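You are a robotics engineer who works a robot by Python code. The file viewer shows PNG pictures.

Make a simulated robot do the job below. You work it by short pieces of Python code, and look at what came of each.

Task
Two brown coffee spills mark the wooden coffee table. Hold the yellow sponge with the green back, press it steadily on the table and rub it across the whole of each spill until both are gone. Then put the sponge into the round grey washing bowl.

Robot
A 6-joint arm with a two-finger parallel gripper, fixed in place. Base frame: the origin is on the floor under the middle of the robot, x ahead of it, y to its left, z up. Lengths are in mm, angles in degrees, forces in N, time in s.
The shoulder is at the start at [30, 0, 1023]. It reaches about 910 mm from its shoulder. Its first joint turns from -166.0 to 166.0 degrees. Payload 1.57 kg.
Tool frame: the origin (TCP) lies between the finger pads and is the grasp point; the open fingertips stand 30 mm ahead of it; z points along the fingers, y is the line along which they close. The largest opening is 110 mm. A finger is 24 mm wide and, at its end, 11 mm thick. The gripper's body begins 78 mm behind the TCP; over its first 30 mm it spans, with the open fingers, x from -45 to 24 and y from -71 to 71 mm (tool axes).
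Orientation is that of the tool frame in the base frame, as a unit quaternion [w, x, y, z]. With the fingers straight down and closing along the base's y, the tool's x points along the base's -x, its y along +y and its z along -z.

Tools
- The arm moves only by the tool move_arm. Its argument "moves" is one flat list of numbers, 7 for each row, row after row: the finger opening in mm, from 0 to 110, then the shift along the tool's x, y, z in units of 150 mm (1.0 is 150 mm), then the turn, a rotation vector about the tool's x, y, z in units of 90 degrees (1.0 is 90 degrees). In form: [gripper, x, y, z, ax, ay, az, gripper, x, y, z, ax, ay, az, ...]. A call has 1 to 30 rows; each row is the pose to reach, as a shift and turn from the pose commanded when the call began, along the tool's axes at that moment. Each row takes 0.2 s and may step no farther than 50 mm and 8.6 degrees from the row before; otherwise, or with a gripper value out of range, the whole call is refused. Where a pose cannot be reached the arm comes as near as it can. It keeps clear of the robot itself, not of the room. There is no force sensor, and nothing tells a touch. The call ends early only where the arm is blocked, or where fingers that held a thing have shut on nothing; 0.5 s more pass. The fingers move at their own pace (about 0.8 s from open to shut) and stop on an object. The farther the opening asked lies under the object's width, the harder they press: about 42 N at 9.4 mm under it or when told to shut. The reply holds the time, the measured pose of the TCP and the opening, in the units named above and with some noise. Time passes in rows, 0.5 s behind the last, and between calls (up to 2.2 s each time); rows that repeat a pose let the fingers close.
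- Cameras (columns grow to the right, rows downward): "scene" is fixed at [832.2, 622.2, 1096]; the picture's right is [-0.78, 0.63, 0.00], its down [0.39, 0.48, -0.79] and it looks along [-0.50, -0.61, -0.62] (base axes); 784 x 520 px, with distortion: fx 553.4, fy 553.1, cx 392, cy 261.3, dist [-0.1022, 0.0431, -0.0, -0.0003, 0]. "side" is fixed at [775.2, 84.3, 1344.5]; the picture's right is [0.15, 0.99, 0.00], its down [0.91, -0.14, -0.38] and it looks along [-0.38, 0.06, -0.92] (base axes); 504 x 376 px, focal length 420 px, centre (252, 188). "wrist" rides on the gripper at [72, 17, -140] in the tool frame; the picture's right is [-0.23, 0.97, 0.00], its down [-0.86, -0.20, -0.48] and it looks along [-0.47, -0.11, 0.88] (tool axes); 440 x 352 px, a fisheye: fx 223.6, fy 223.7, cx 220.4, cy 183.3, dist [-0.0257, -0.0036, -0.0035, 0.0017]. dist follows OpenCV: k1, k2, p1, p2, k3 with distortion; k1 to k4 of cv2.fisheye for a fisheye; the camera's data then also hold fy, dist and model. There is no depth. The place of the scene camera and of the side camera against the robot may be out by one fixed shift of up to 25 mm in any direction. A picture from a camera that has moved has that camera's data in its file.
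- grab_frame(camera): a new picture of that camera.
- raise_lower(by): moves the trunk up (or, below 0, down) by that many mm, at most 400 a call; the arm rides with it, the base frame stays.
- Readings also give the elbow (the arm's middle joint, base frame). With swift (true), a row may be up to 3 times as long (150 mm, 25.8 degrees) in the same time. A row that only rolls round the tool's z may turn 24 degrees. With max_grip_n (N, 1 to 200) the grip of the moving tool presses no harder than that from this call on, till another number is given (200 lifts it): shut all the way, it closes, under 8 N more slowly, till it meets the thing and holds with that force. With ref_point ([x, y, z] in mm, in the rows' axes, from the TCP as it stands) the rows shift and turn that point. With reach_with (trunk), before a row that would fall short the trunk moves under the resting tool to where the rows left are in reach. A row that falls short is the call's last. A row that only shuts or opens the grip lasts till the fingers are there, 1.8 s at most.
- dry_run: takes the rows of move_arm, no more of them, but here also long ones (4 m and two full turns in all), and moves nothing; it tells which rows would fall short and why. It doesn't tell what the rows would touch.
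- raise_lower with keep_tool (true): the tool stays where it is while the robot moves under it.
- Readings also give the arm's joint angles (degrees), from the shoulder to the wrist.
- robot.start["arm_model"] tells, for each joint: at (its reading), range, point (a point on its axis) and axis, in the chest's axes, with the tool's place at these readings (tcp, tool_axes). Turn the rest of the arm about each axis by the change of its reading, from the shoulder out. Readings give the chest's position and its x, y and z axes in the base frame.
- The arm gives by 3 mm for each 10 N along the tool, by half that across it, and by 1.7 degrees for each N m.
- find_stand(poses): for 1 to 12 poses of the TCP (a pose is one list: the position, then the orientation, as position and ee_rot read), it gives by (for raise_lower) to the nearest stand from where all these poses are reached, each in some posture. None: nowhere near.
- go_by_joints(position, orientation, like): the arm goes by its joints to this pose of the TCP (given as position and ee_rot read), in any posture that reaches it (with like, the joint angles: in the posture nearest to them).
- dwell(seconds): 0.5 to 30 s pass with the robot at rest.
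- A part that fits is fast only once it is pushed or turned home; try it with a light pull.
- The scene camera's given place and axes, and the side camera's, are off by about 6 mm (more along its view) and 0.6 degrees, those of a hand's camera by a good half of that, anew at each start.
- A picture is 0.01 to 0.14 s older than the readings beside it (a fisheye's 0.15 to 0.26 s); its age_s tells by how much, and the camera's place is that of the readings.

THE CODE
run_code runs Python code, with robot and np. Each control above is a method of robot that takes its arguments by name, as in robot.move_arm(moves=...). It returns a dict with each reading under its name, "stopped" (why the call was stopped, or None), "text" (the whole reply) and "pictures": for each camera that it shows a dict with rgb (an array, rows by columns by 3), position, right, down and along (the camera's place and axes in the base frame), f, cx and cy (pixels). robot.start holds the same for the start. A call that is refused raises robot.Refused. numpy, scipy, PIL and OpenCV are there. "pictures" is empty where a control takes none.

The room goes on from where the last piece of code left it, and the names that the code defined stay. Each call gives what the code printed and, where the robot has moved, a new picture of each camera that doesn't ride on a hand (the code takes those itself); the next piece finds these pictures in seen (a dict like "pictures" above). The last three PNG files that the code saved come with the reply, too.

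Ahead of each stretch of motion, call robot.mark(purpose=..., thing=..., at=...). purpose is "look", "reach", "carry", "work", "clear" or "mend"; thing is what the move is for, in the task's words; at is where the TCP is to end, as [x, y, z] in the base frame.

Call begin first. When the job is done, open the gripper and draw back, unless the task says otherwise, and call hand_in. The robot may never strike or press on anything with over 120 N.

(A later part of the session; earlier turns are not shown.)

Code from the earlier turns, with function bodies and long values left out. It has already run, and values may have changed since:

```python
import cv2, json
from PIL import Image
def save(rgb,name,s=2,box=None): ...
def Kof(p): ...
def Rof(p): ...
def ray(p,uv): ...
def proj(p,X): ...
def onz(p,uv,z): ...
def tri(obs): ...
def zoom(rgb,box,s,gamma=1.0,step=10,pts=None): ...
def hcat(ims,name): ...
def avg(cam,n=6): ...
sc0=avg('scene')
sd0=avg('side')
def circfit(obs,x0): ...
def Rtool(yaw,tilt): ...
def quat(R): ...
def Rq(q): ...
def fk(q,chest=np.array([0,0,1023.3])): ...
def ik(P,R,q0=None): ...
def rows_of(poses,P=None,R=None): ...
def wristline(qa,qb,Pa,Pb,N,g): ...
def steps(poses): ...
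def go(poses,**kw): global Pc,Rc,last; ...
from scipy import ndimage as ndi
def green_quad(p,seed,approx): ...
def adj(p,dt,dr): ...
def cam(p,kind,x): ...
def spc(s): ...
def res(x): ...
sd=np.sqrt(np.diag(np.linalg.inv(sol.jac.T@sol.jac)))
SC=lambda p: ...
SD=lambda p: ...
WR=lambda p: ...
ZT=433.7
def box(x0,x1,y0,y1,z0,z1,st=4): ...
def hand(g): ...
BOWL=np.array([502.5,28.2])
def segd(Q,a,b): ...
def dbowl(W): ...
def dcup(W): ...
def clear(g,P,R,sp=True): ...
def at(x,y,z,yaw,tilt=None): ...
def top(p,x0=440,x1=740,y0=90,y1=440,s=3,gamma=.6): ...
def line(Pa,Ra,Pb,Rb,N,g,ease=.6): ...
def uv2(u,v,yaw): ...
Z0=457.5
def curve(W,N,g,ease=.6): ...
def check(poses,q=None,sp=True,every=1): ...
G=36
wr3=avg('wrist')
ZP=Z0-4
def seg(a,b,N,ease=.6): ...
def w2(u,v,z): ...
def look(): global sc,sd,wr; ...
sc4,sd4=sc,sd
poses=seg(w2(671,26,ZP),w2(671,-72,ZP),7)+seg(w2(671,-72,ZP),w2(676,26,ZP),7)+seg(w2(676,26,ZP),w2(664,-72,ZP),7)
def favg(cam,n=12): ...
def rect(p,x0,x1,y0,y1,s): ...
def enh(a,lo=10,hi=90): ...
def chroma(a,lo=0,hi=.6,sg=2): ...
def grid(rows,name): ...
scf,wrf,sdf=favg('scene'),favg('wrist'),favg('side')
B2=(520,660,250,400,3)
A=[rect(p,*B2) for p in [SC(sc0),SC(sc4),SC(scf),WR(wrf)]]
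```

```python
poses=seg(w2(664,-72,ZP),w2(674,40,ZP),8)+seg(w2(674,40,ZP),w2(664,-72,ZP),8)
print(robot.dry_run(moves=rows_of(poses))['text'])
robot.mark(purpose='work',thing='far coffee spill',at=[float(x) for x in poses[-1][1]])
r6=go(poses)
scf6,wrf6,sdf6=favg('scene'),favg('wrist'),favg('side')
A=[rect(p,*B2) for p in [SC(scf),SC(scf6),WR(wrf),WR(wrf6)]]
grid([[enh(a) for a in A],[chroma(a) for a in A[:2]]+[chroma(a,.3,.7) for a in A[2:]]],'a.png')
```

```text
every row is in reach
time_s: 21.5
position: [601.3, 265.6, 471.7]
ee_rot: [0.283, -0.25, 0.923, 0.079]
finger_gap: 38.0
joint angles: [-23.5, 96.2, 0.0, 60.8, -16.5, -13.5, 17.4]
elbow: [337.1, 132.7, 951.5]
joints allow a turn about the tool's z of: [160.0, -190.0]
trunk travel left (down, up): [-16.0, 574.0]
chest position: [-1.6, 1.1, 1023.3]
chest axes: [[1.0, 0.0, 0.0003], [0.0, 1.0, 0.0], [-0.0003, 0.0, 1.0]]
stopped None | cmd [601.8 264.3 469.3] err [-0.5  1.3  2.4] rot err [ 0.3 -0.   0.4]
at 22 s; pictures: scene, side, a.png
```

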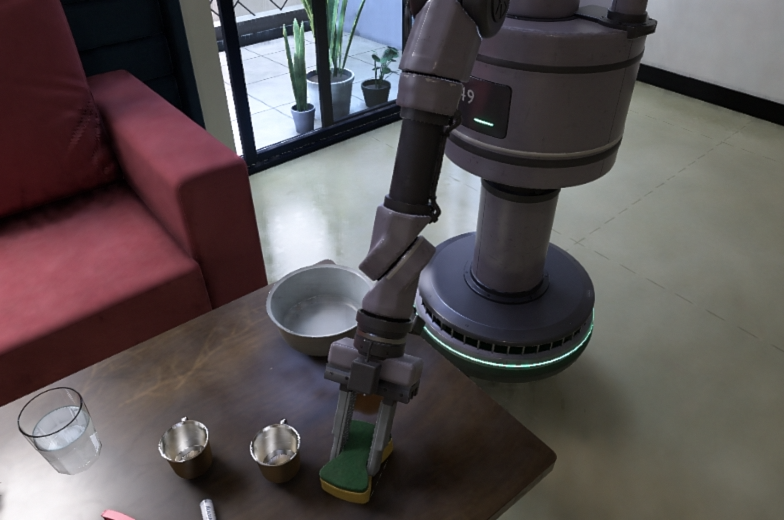

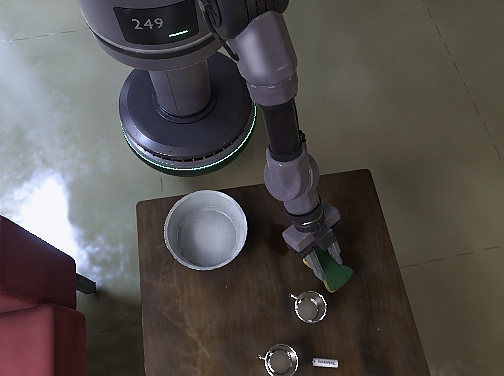

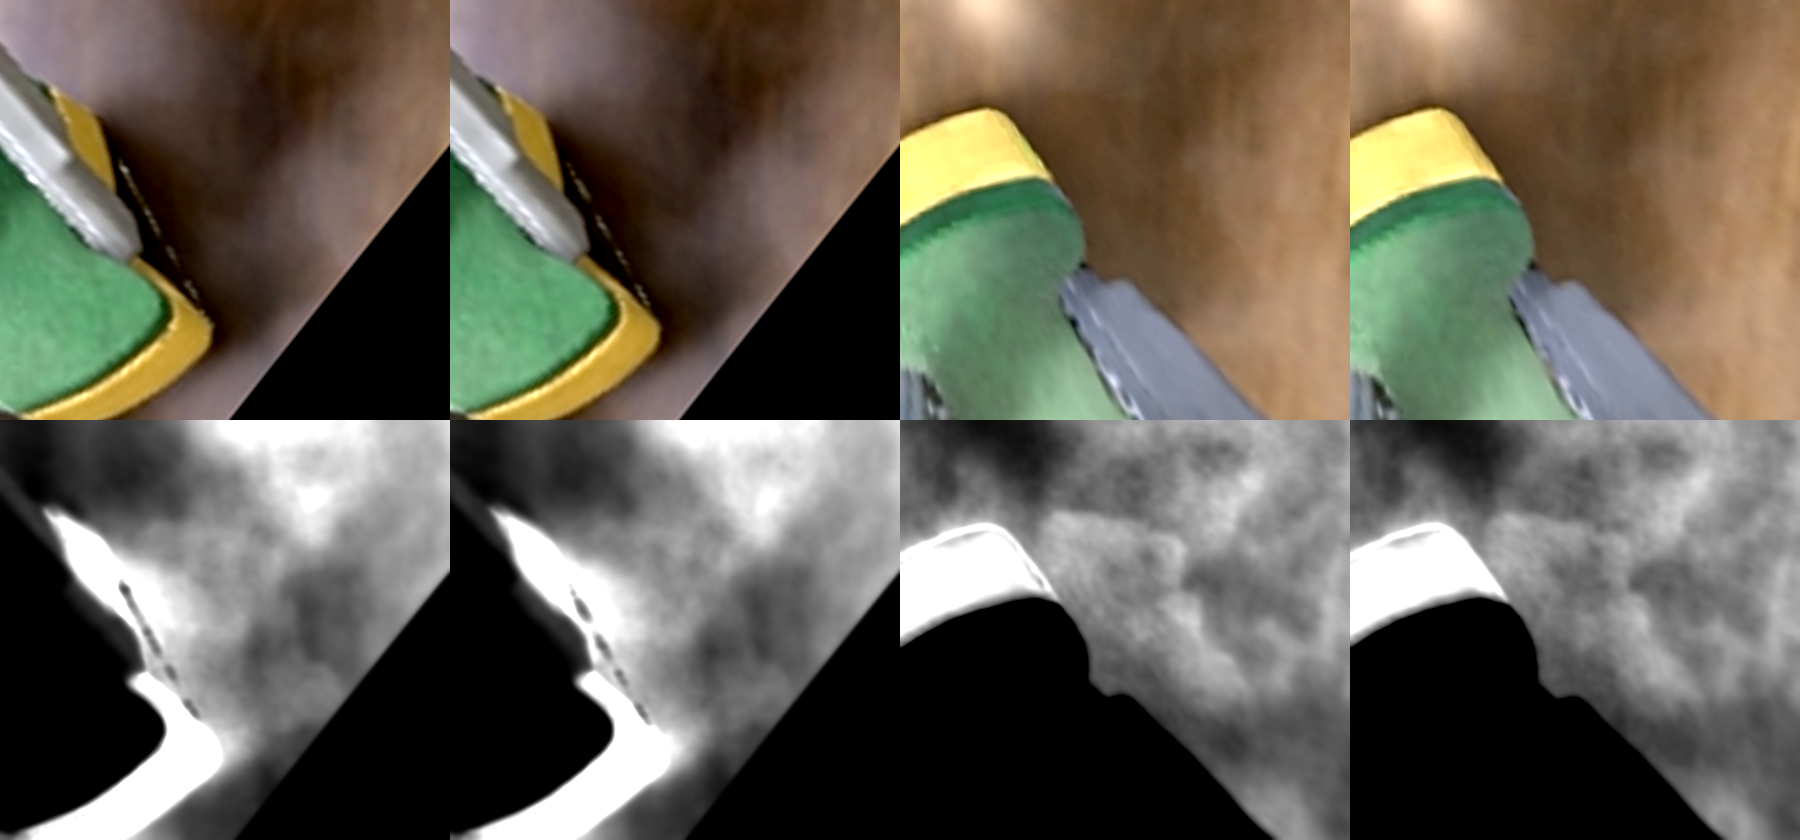

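```python
def bowl_overlay(name,scp,sdp):
    th=np.radians(np.arange(0,360,15));Q=np.c_[BOWL[0]+87.6*np.cos(th),BOWL[1]+87.6*np.sin(th),np.full(len(th),499)]
    hcat([zoom(scp['rgb'],(250,245,400,370),5,.7,pts=proj(SC(scp),Q)),zoom(sdp['rgb'],(150,175,265,285),6,.7,pts=proj(SD(sdp),Q))],name)
bowl_overlay('a.png',scf6,sdf6)
Y1=-5
def w1(u,v,z): return (*uv2(u,v,Y1),z,Y1)
a=w2(664,-72,ZP);b=w1(512.5,285,ZP);print(a,b)
trans=curve([a,(a[0]-5,a[1]-2,Z0+12,29),((a[0]+b[0])/2,(a[1]+b[1])/2,Z0+19,13),(b[0]+3,b[1]+1,Z0+11,Y1+.5),b],10,G)
q=check(trans)
for u in [506,512.5,519]:
    for v in [205,210]:
        print(u,v,clear(40,*at(*w1(u,v,ZP))))
rub=seg(b,w1(512.5,209,ZP),7)
check(rub,q,every=2)
print(robot.dry_run(moves=rows_of(trans+rub))['text'])
```

```text
(np.float64(611.0408681128673), np.float64(269.64617092752036), 453.5, 30) (np.float64(535.3891694551021), np.float64(239.2481707979727), 453.5, -5)
[609.9 269.2 460.7] [-23.4  95.1   0.   62.5 -14.2 -13.7  15.4] 0.0 {'fing': (109, 31), 'body': (79, 75), 'cam': (92, 180), 'sp': (120, 23)}
[606.7 267.9 468.8] [-23.6  93.2   0.   65.5 -10.2 -14.9  12.8] 0.0 {'fing': (110, 33), 'body': (81, 84), 'cam': (96, 187), 'sp': (116, 23)}
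[599.7 265.1 472.6] [-24.5  91.7   0.   68.8  -0.3 -16.8   6.9] 0.0 {'fing': (108, 38), 'body': (77, 94), 'cam': (103, 198), 'sp': (111, 23)}
[586.9 259.9 475.4] [-26.6  90.2   0.   73.2  17.3 -20.3  -1.1] 0.0 {'fing': (103, 49), 'body': (72, 110), 'cam': (118, 218), 'sp': (103, 25)}
[572.8 254.3 476.5] [-29.   89.2   0.   76.5  32.3 -23.8  -5.3] 0.0 {'fing': (99, 64), 'body': (70, 128), 'cam': (135, 237), 'sp': (98, 35)}
[558.4 248.3 475.3] [-31.6  88.9   0.   78.5  45.6 -26.9  -7.4] 0.0 {'fing': (94, 82), 'body': (70, 147), 'cam': (152, 253), 'sp': (96, 50)}
[545.2 242.9 472.3] [-33.8  89.1   0.   79.2  56.8 -29.3  -8.5] 0.0 {'fing': (91, 98), 'body': (74, 158), 'cam': (166, 266), 'sp': (96, 66)}
[538.4 240.2 468.4] [-34.8  89.6   0.   79.1  61.2 -30.3  -8.6] 0.0 {'fing': (90, 106), 'body': (75, 162), 'cam': (171, 270), 'sp': (95, 74)}
[536.  239.4 460.8] [-35.   90.8   0.   78.1  61.7 -30.5  -8.4] 0.0 {'fing': (89, 109), 'body': (72, 160), 'cam': (169, 270), 'sp': (96, 76)}
[535.4 239.2 453.5] [-35.   92.1   0.   76.7  62.  -30.5  -8.6] 0.0 {'fing': (89, 109), 'body': (69, 157), 'cam': (167, 268), 'sp': (98, 77)}
(np.float64(15.434801939275648), np.float64(7.5451462216438925))
506 205 {'fing': (9, 115), 'body': (22, 164), 'cam': (112, 272), 'sp': (22, 84)}
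506 210 {'fing': (14, 115), 'body': (23, 164), 'cam': (115, 272), 'sp': (27, 84)}
512.5 205 {'fing': (9, 109), 'body': (21, 159), 'cam': (108, 266), 'sp': (22, 77)}
512.5 210 {'fing': (14, 109), 'body': (22, 158), 'cam': (111, 266), 'sp': (27, 77)}
519 205 {'fing': (9, 103), 'body': (21, 153), 'cam': (104, 259), 'sp': (22, 71)}
519 210 {'fing': (14, 102), 'body': (21, 152), 'cam': (107, 259), 'sp': (27, 71)}
[534.8 232.4 453.5] [-34.3  91.8   0.   77.8  59.9 -31.   -6.7] 0.0 {'fing': (82, 109), 'body': (63, 157), 'cam': (161, 268), 'sp': (92, 77)}
[532.7 208.4 453.5] [-31.8  91.1   0.   81.4  53.2 -32.8  -1. ] 0.0 {'fing': (58, 109), 'body': (44, 157), 'cam': (142, 266), 'sp': (70, 77)}
[530.3 181.2 453.5] [-28.7  90.5   0.   85.   46.8 -35.2   4.1] 0.0 {'fing': (30, 109), 'body': (26, 157), 'cam': (123, 266), 'sp': (44, 77)}
[528.8 163.5 453.5] [-26.5  90.2   0.   87.1  43.2 -36.8   6.8] 0.0 {'fing': (13, 109), 'body': (22, 158), 'cam': (111, 266), 'sp': (26, 77)}
(np.float64(83.59475593826312), np.float64(35.0))
every row is in reach
at 22 s; pictures: scene, side, a.png
```

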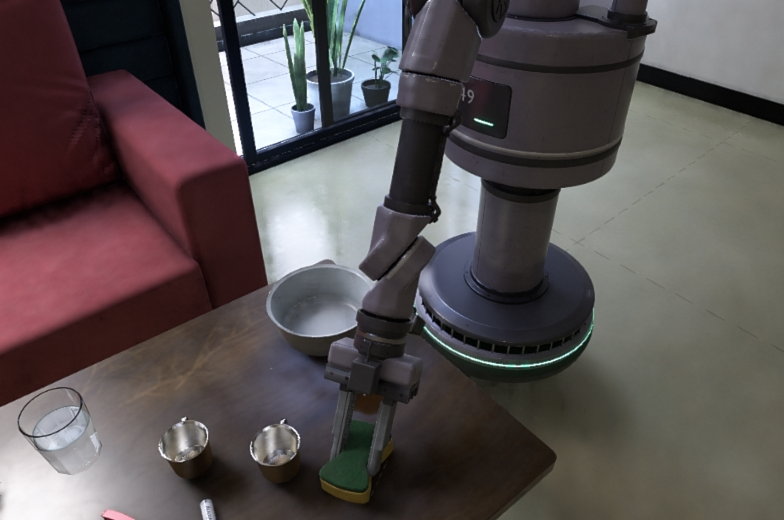

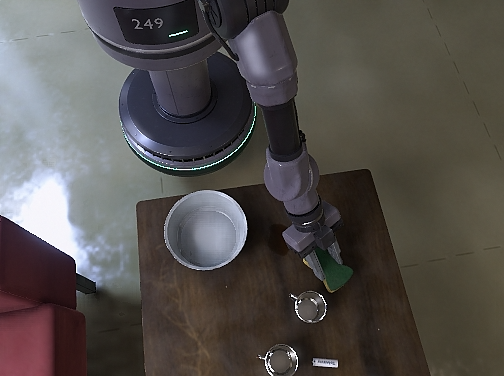

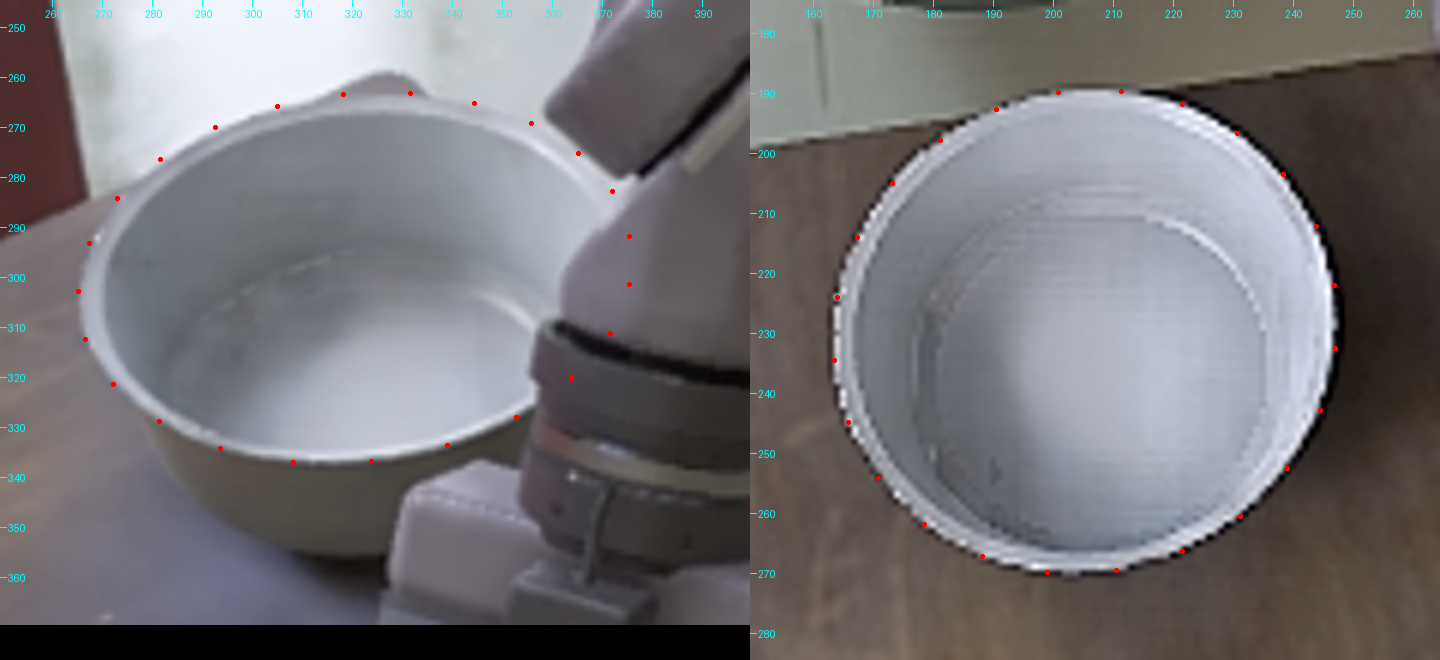

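```python
robot.mark(purpose='carry',thing='sponge to the near coffee spill',at=[float(x) for x in trans[-1][1]])
r7=go(trans)
scf7,wrf7,sdf7=favg('scene'),favg('wrist'),favg('side')
bowl_overlay('a.png',scf7,sdf7)
A=[rect(p,*B2) for p in [SC(sc0),SC(scf7),SD(sd0),SD(sdf7)]]
grid([[enh(a) for a in A],[chroma(a) for a in A[:2]]+[chroma(a,.1,.8) for a in A[2:]]],'b.png')
save(wrf7['rgb'],'c.png',2.5)
```

```text
time_s: 23.9
position: [524.7, 240.9, 471.7]
ee_rot: [0.295, 0.041, 0.955, -0.011]
finger_gap: 38.0
joint angles: [-35.1, 91.9, 0.0, 77.1, 61.2, -30.9, -7.7]
elbow: [309.7, 196.8, 975.9]
joints allow a turn about the tool's z of: [180.0, -160.0]
trunk travel left (down, up): [-16.0, 574.0]
chest position: [-1.7, 0.9, 1023.4]
chest axes: [[1.0, 0.0, 0.0004], [0.0, 1.0, 0.0002], [-0.0004, -0.0002, 1.0]]
stopped None | cmd [524.8 240.2 469.3] err [-0.1  0.7  2.4] rot err [ 0.2 -0.3  0.1]
at 24 s; pictures: scene, side, a.png, b.png, c.png
```

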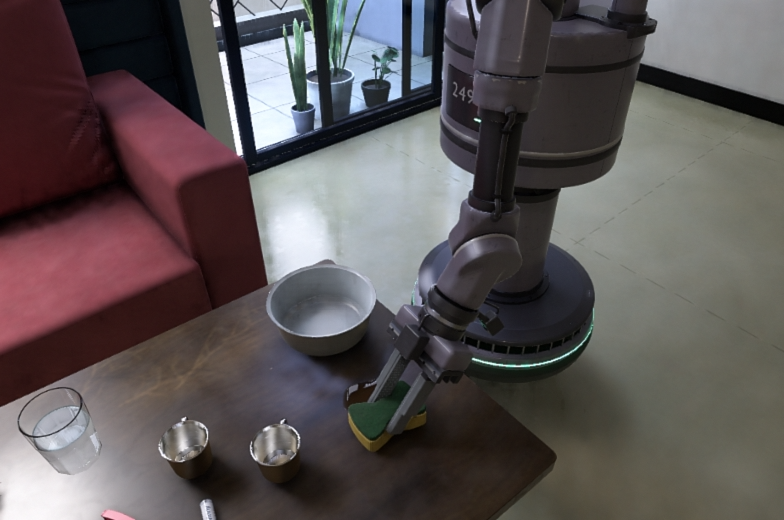

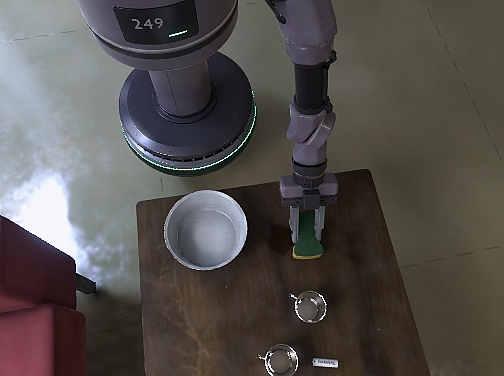

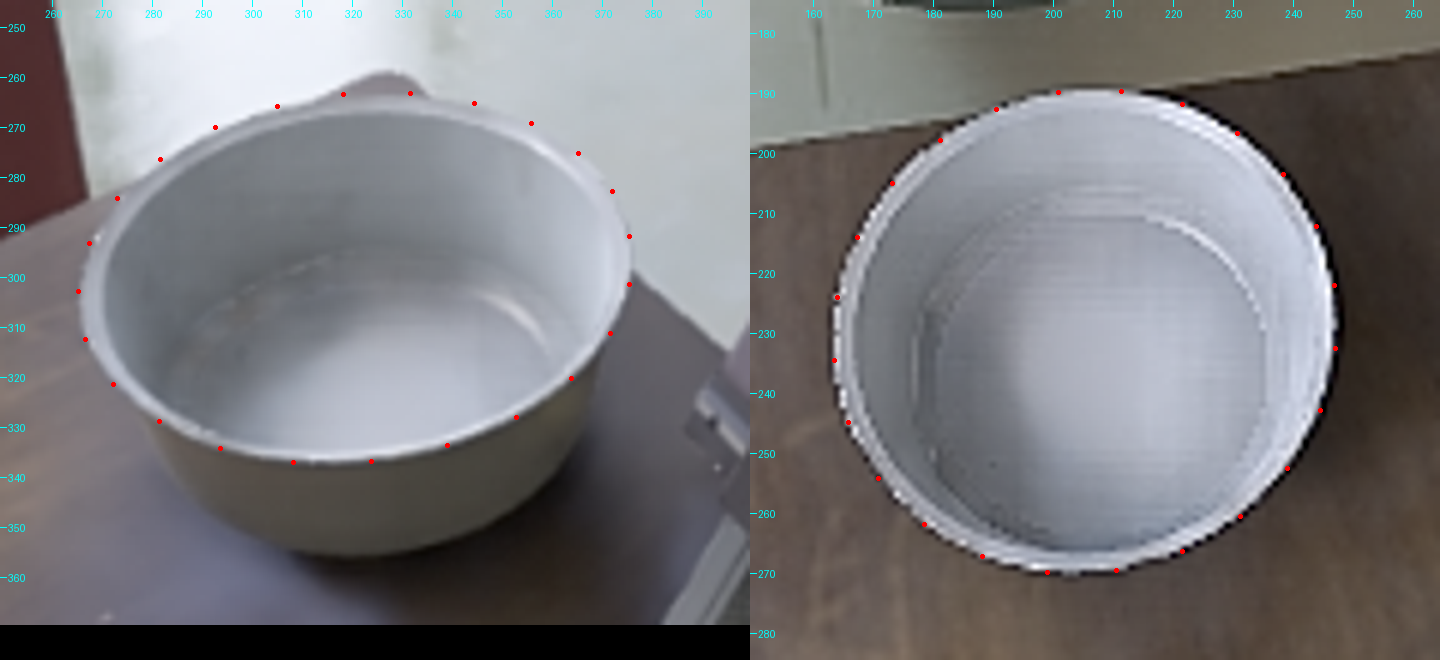

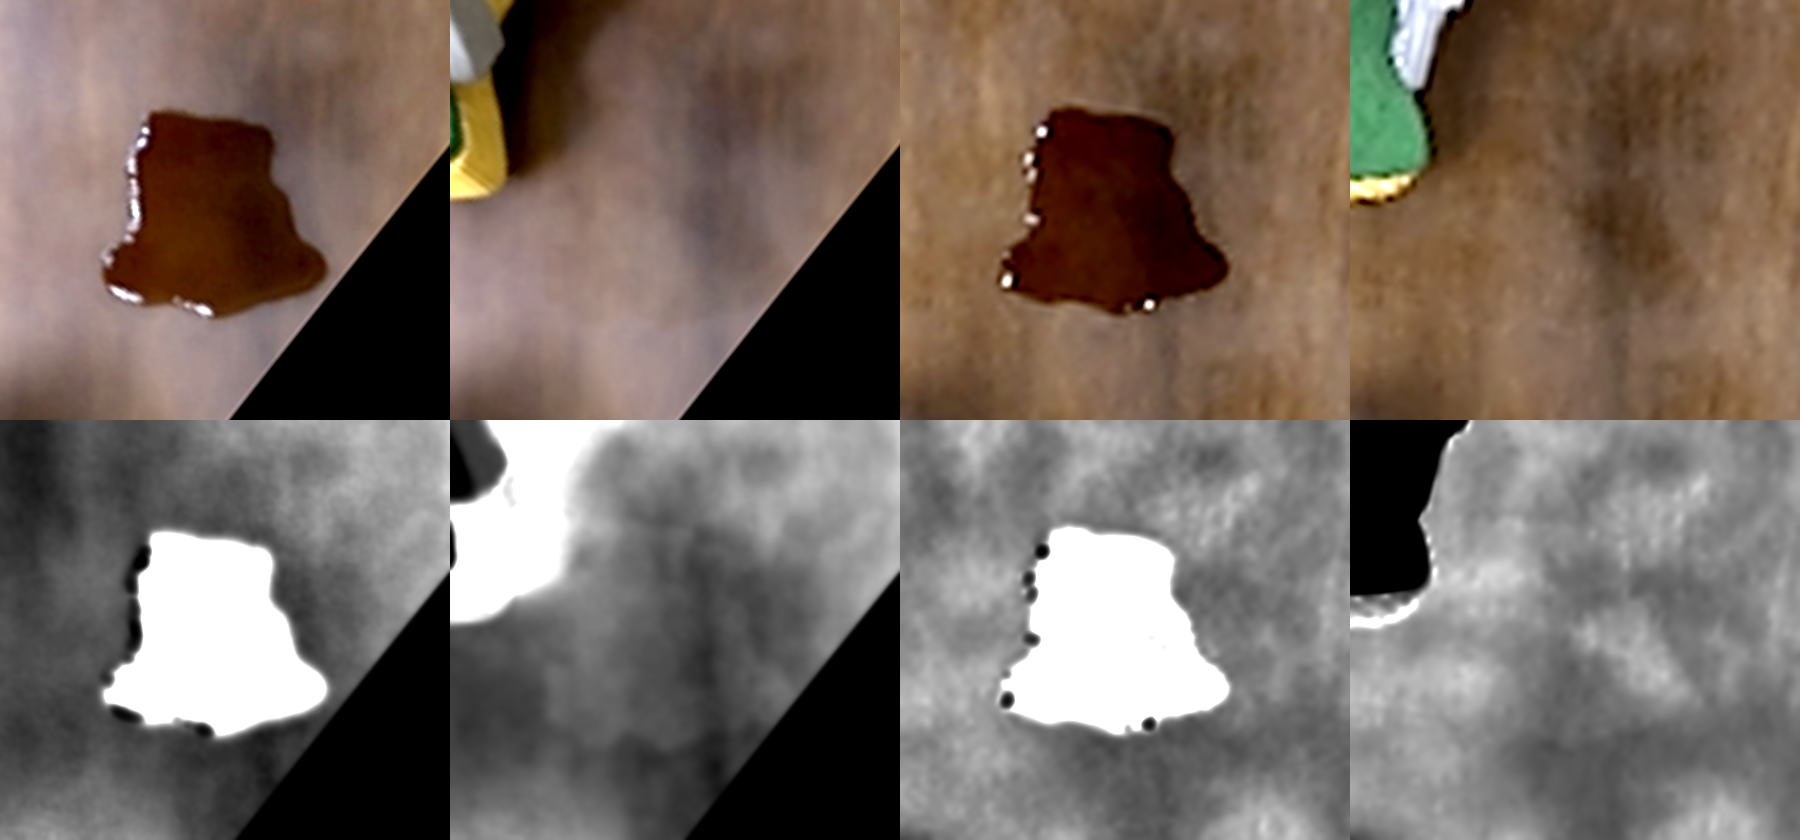

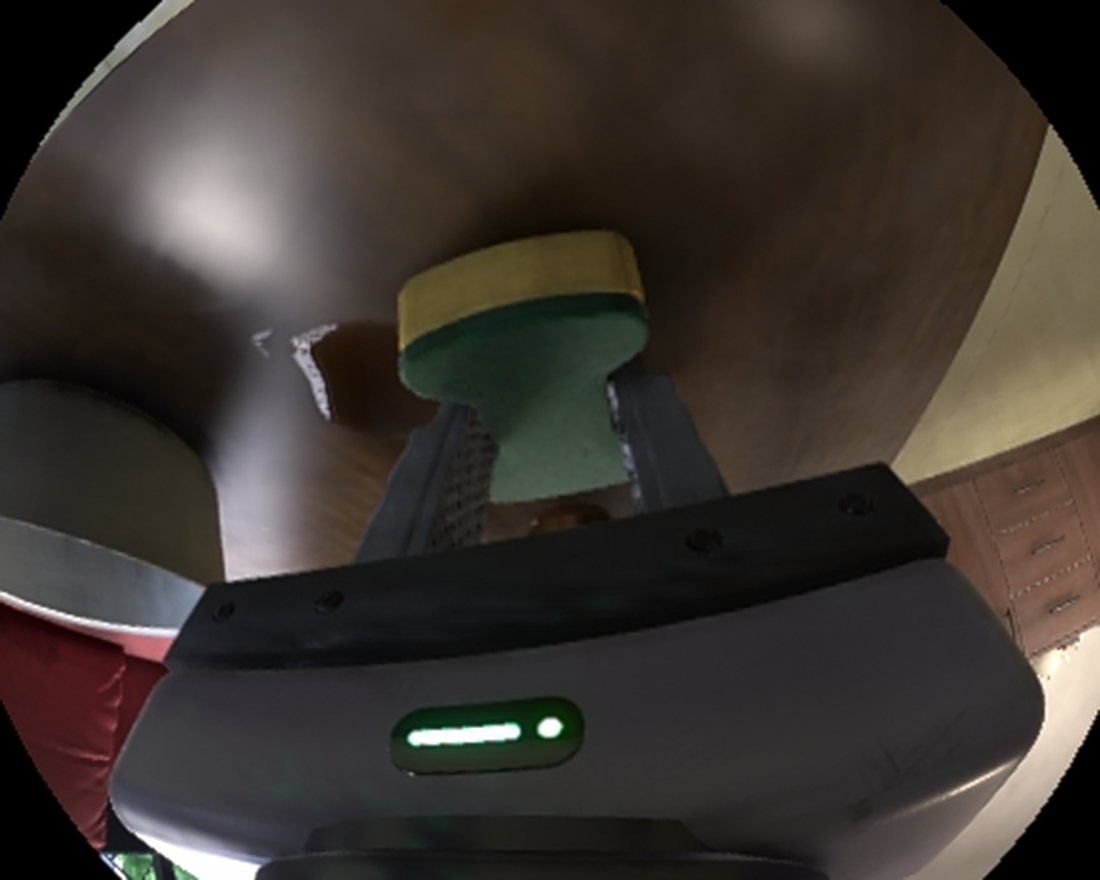

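```python
print('glints',onz(WR(wrf7),[(102,135),(106,142),(118,137),(131,167)],ZT))
W=[(512.5,285),(512.5,208),(507,283),(506,208),(513,283),(519,208),(518,287)]
poses=[]
for a,b in zip(W[:-1],W[1:]): poses+=seg(w1(*a,ZP),w1(*b,ZP),5,ease=.8)
d=robot.dry_run(moves=rows_of(poses))['text'];print(d,steps(poses))
if d.startswith('every'):
    robot.mark(purpose='work',thing='near coffee spill',at=[float(x) for x in poses[-1][1]])
    r8=go(poses)
    scf8,wrf8,sdf8=favg('scene'),favg('wrist'),favg('side')
    bowl_overlay('a.png',scf8,sdf8)
    B1=(460,600,110,260,3)
    A=[rect(p,*B1) for p in [SD(sd0),SD(sdf8),SC(scf8),WR(wrf8)]]
    grid([[enh(a) for a in A],[chroma(a,.1,.8) for a in A[:2]]+[chroma(a,-.2,.5) for a in A[2:]]],'b.png')
    save(wrf8['rgb'],'c.png',2.5)
```

```text
glints [[487.1 163.4 433.7]
 [495.7 160.7 433.7]
 [496.  173.4 433.7]
 [537.5 157.6 433.7]]
every row is in reach (np.float64(21.868951828562786), np.float64(9.065119117914996e-16))
time_s: 30.2
position: [529.3, 242.6, 469.4]
ee_rot: [0.294, 0.04, 0.955, -0.013]
finger_gap: 37.6
joint angles: [-34.9, 92.4, 0.0, 75.6, 63.2, -30.2, -10.3]
elbow: [310.6, 194.9, 972.8]
joints allow a turn about the tool's z of: [180.0, -160.0]
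trunk travel left (down, up): [-16.0, 574.0]
chest position: [-1.6, 0.8, 1023.3]
chest axes: [[1.0, 0.0, 0.0003], [0.0, 1.0, 0.0003], [-0.0003, -0.0003, 1.0]]
stopped None | cmd [530.5 241.7 469.3] err [-1.2  0.9  0.1] rot err [-0.1 -0.2  0.2]
at 32 s; pictures: scene, side, a.png, b.png, c.png
```

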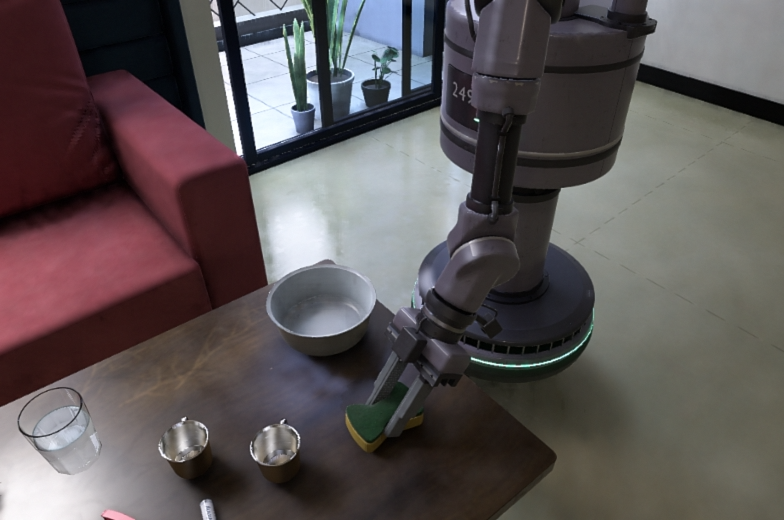

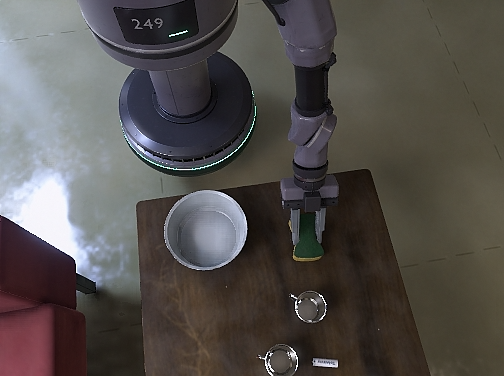

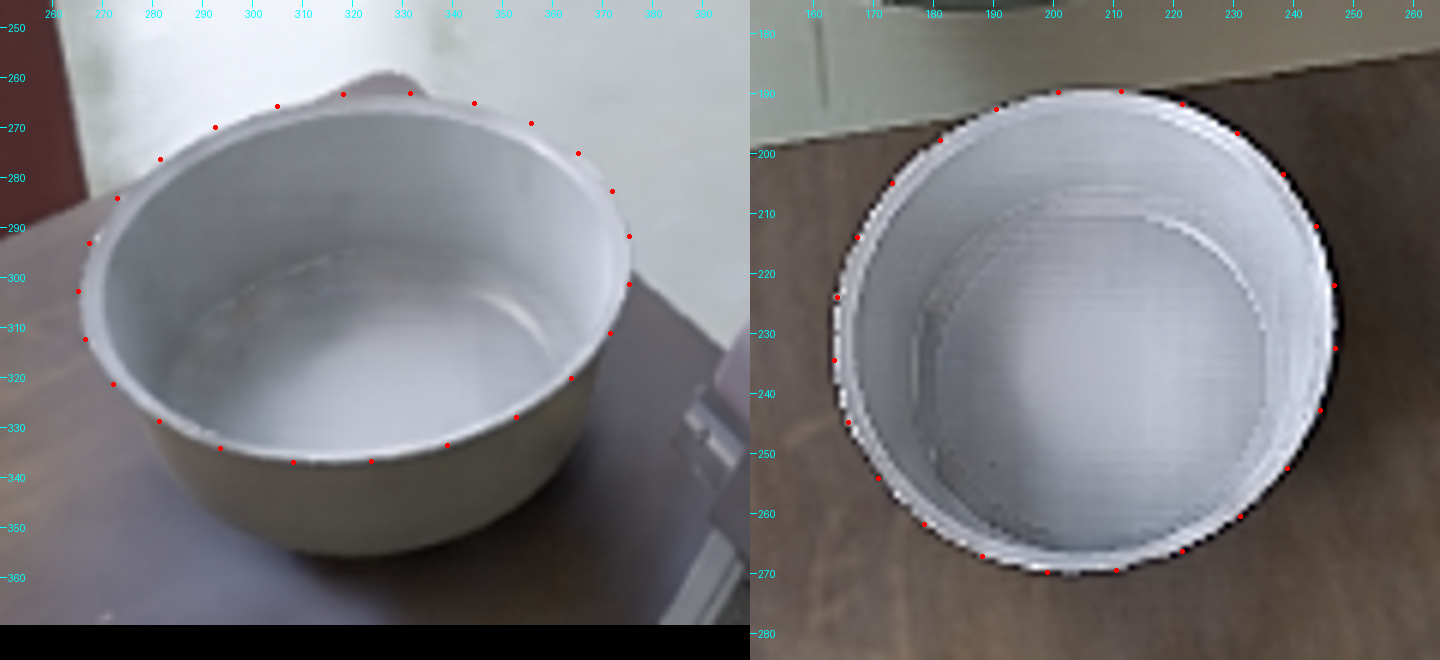

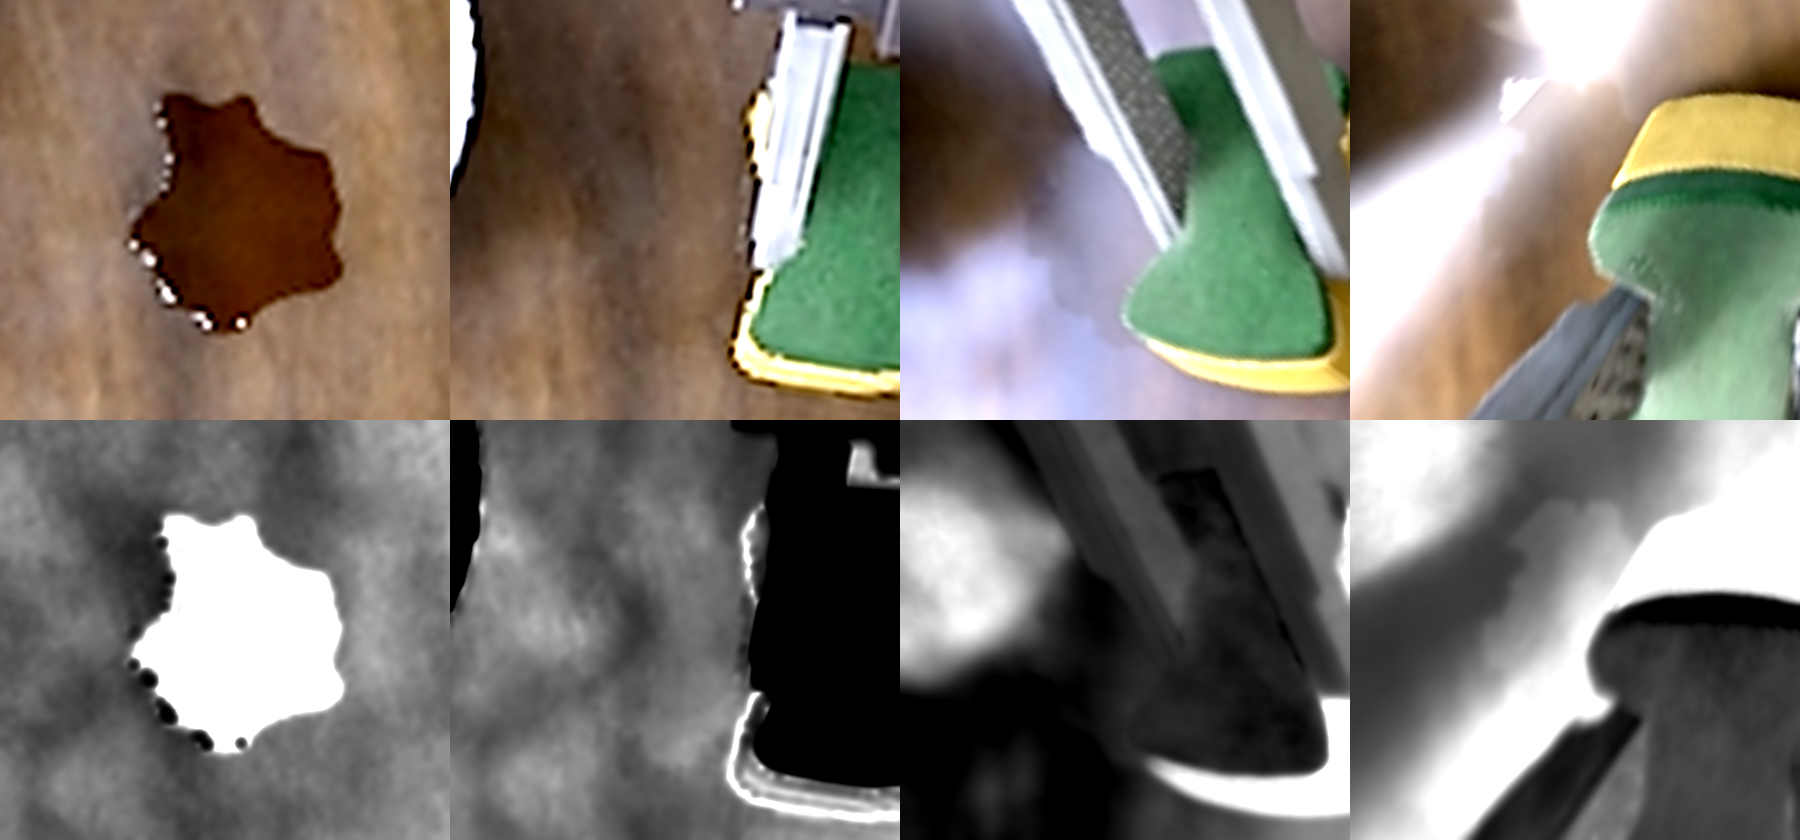

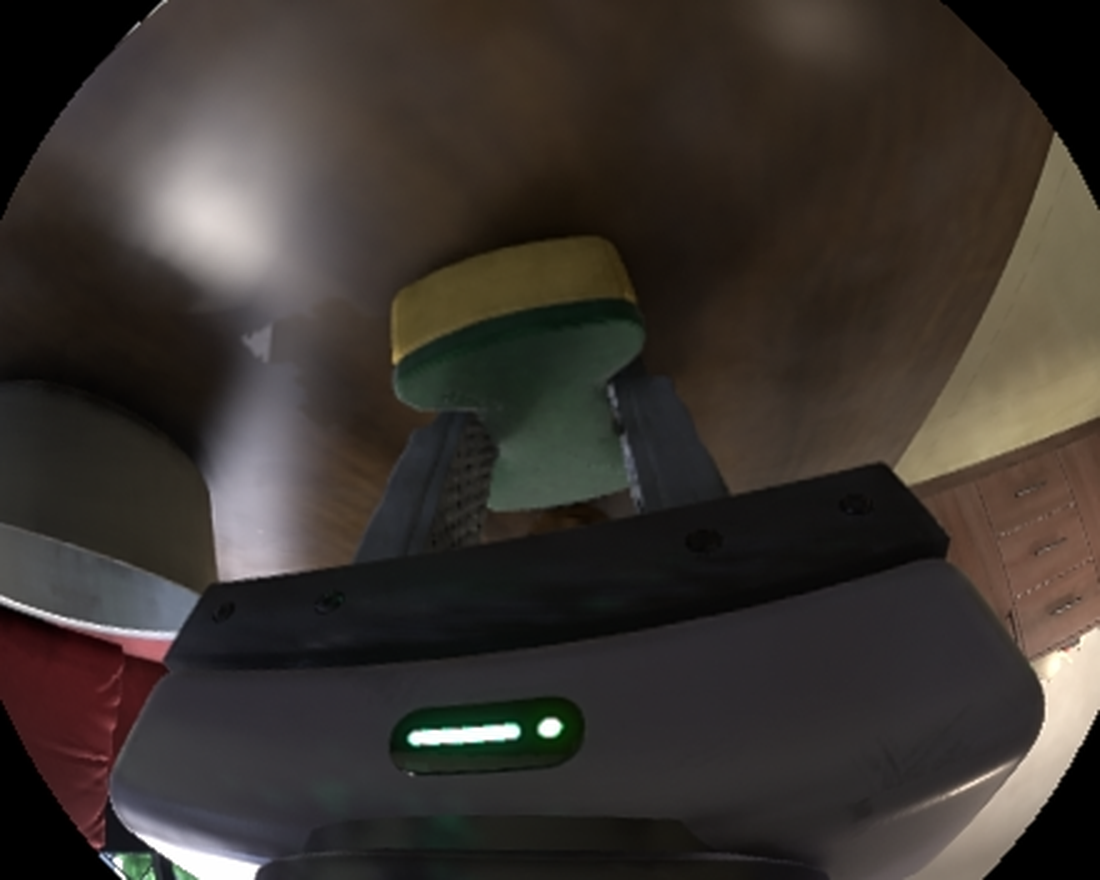

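```python
scf9,wrf9,sdf9=favg('scene',20),favg('wrist',20),favg('side',20)
print(wrf8['position'],wrf9['position'])
def hp(a,k=10,sg=18):
    g=np.log(np.maximum(a,0)+3);g=ndi.gaussian_filter(g,(1.5,1.5,0))-ndi.gaussian_filter(g,(sg,sg,0));return Image.fromarray((np.clip(.5+g*k/2,0,1)*255).astype(np.uint8))
A=[rect(p,*B2) for p in [SC(sc4),SC(scf7),SC(scf9),SD(sdf9)]]
grid([[hp(a) for a in A],[chroma(a,.05,.4) for a in A[:3]]+[enh(A[3])]],'a.png')
hcat([zoom(wrf7['rgb'],(85,80,275,215),5,.55),zoom(wrf9['rgb'],(85,80,275,215),5,.55)],'b.png')
hcat([zoom(scf7['rgb'],(325,360,445,465),7,.55),zoom(scf9['rgb'],(325,360,445,465),7,.55)],'c.png')
```

```text
[393.9 269.5 543.1] [393.9 269.5 543.1]
at 38 s; pictures: a.png, b.png, c.png
```

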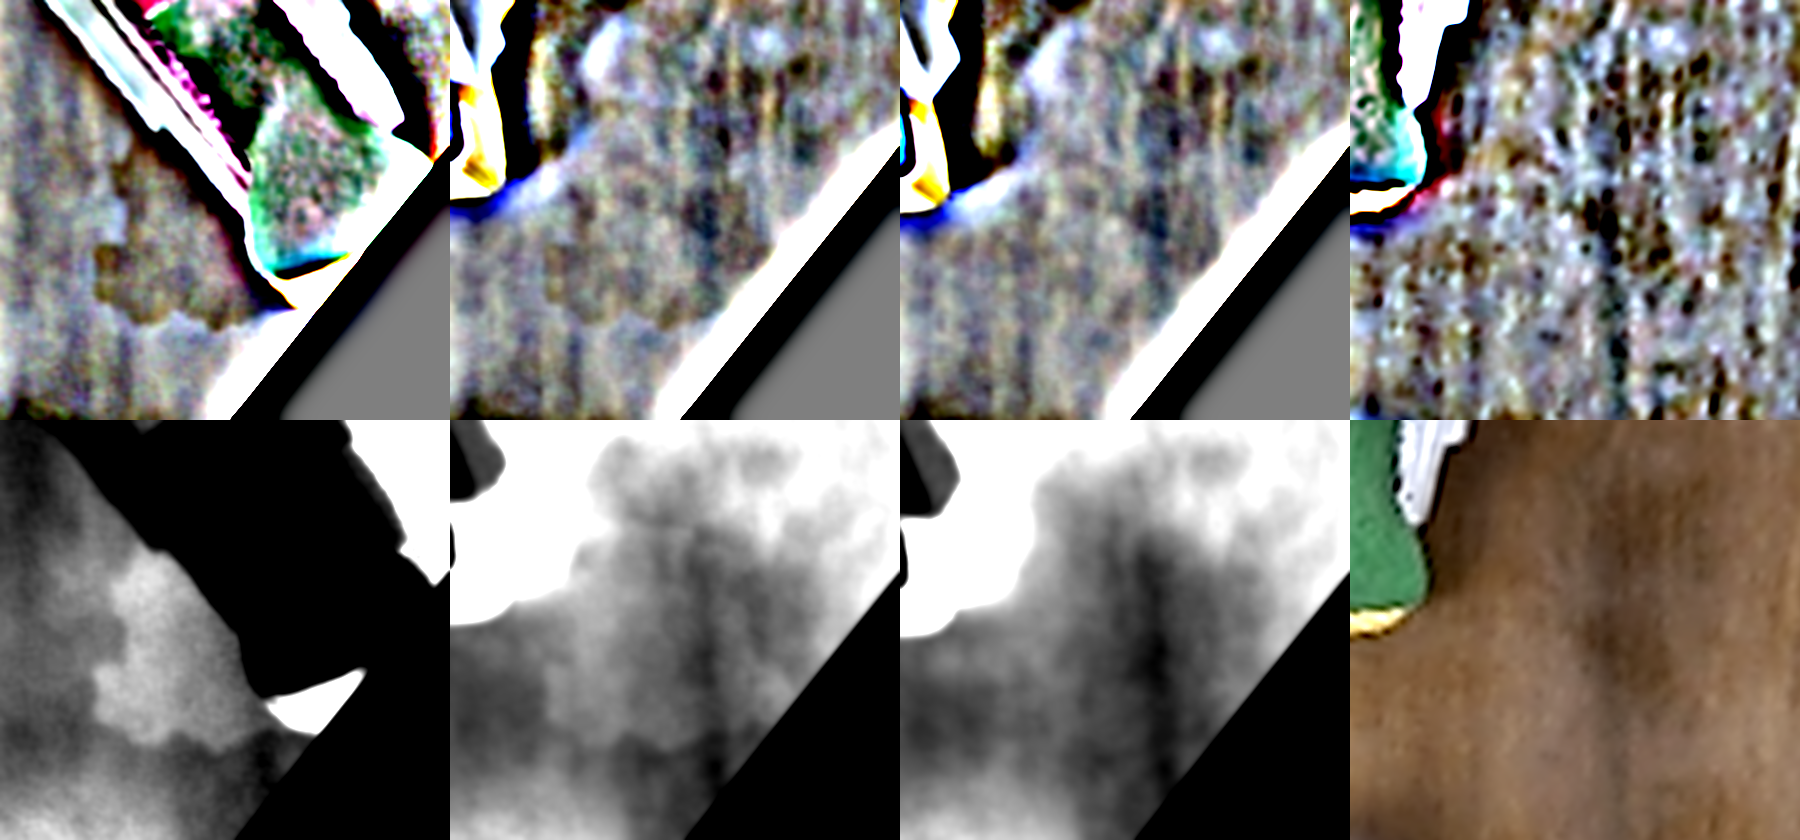

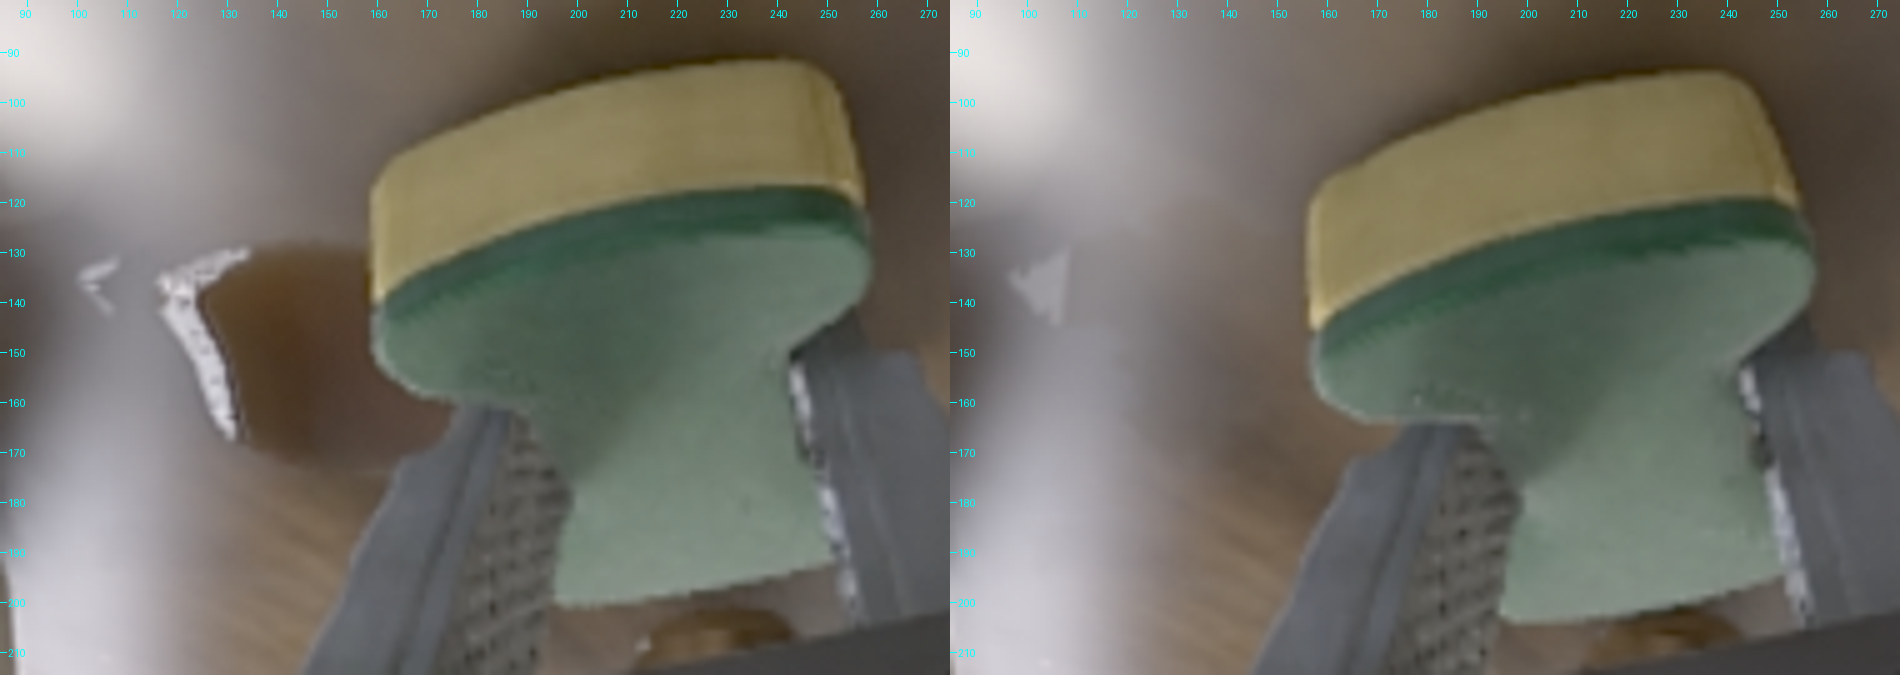

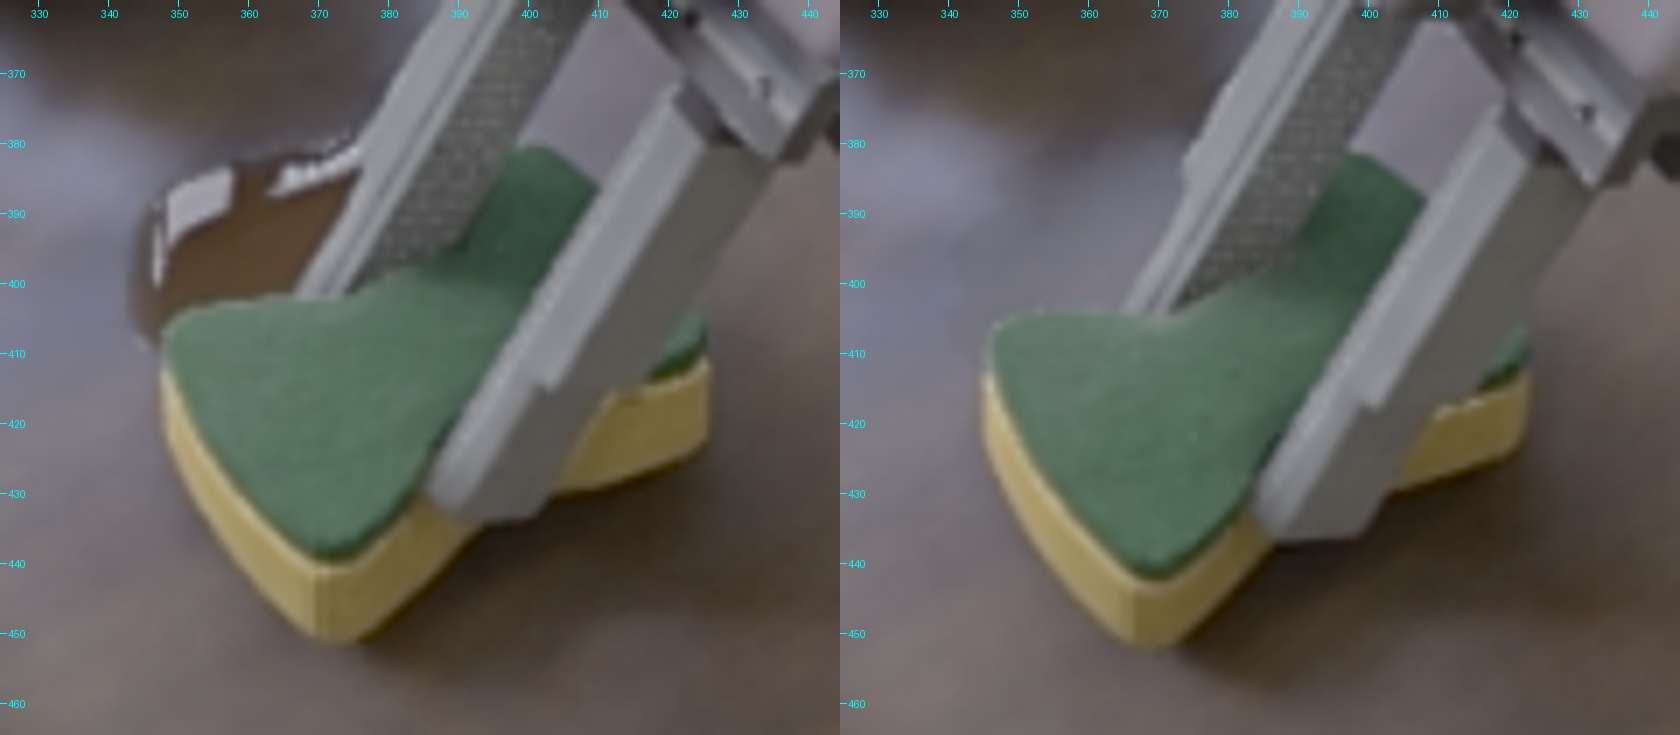

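```python
sdf10=favg('side',30);scf10=favg('scene',30);wrf10=favg('wrist',30)
A=[rect(p,*B1) for p in [WR(wrf8),WR(wrf10),SC(scf10),SD(sdf10)]]
grid([[hp(a,6) for a in A],[chroma(a,-.2,.5) for a in A[:3]]+[enh(A[3])]],'a.png')
hcat([zoom(wrf8['rgb'],(85,80,275,215),5,.55),zoom(wrf10['rgb'],(85,80,275,215),5,.55)],'b.png')
```

```text
at 46 s; pictures: a.png, b.png
```

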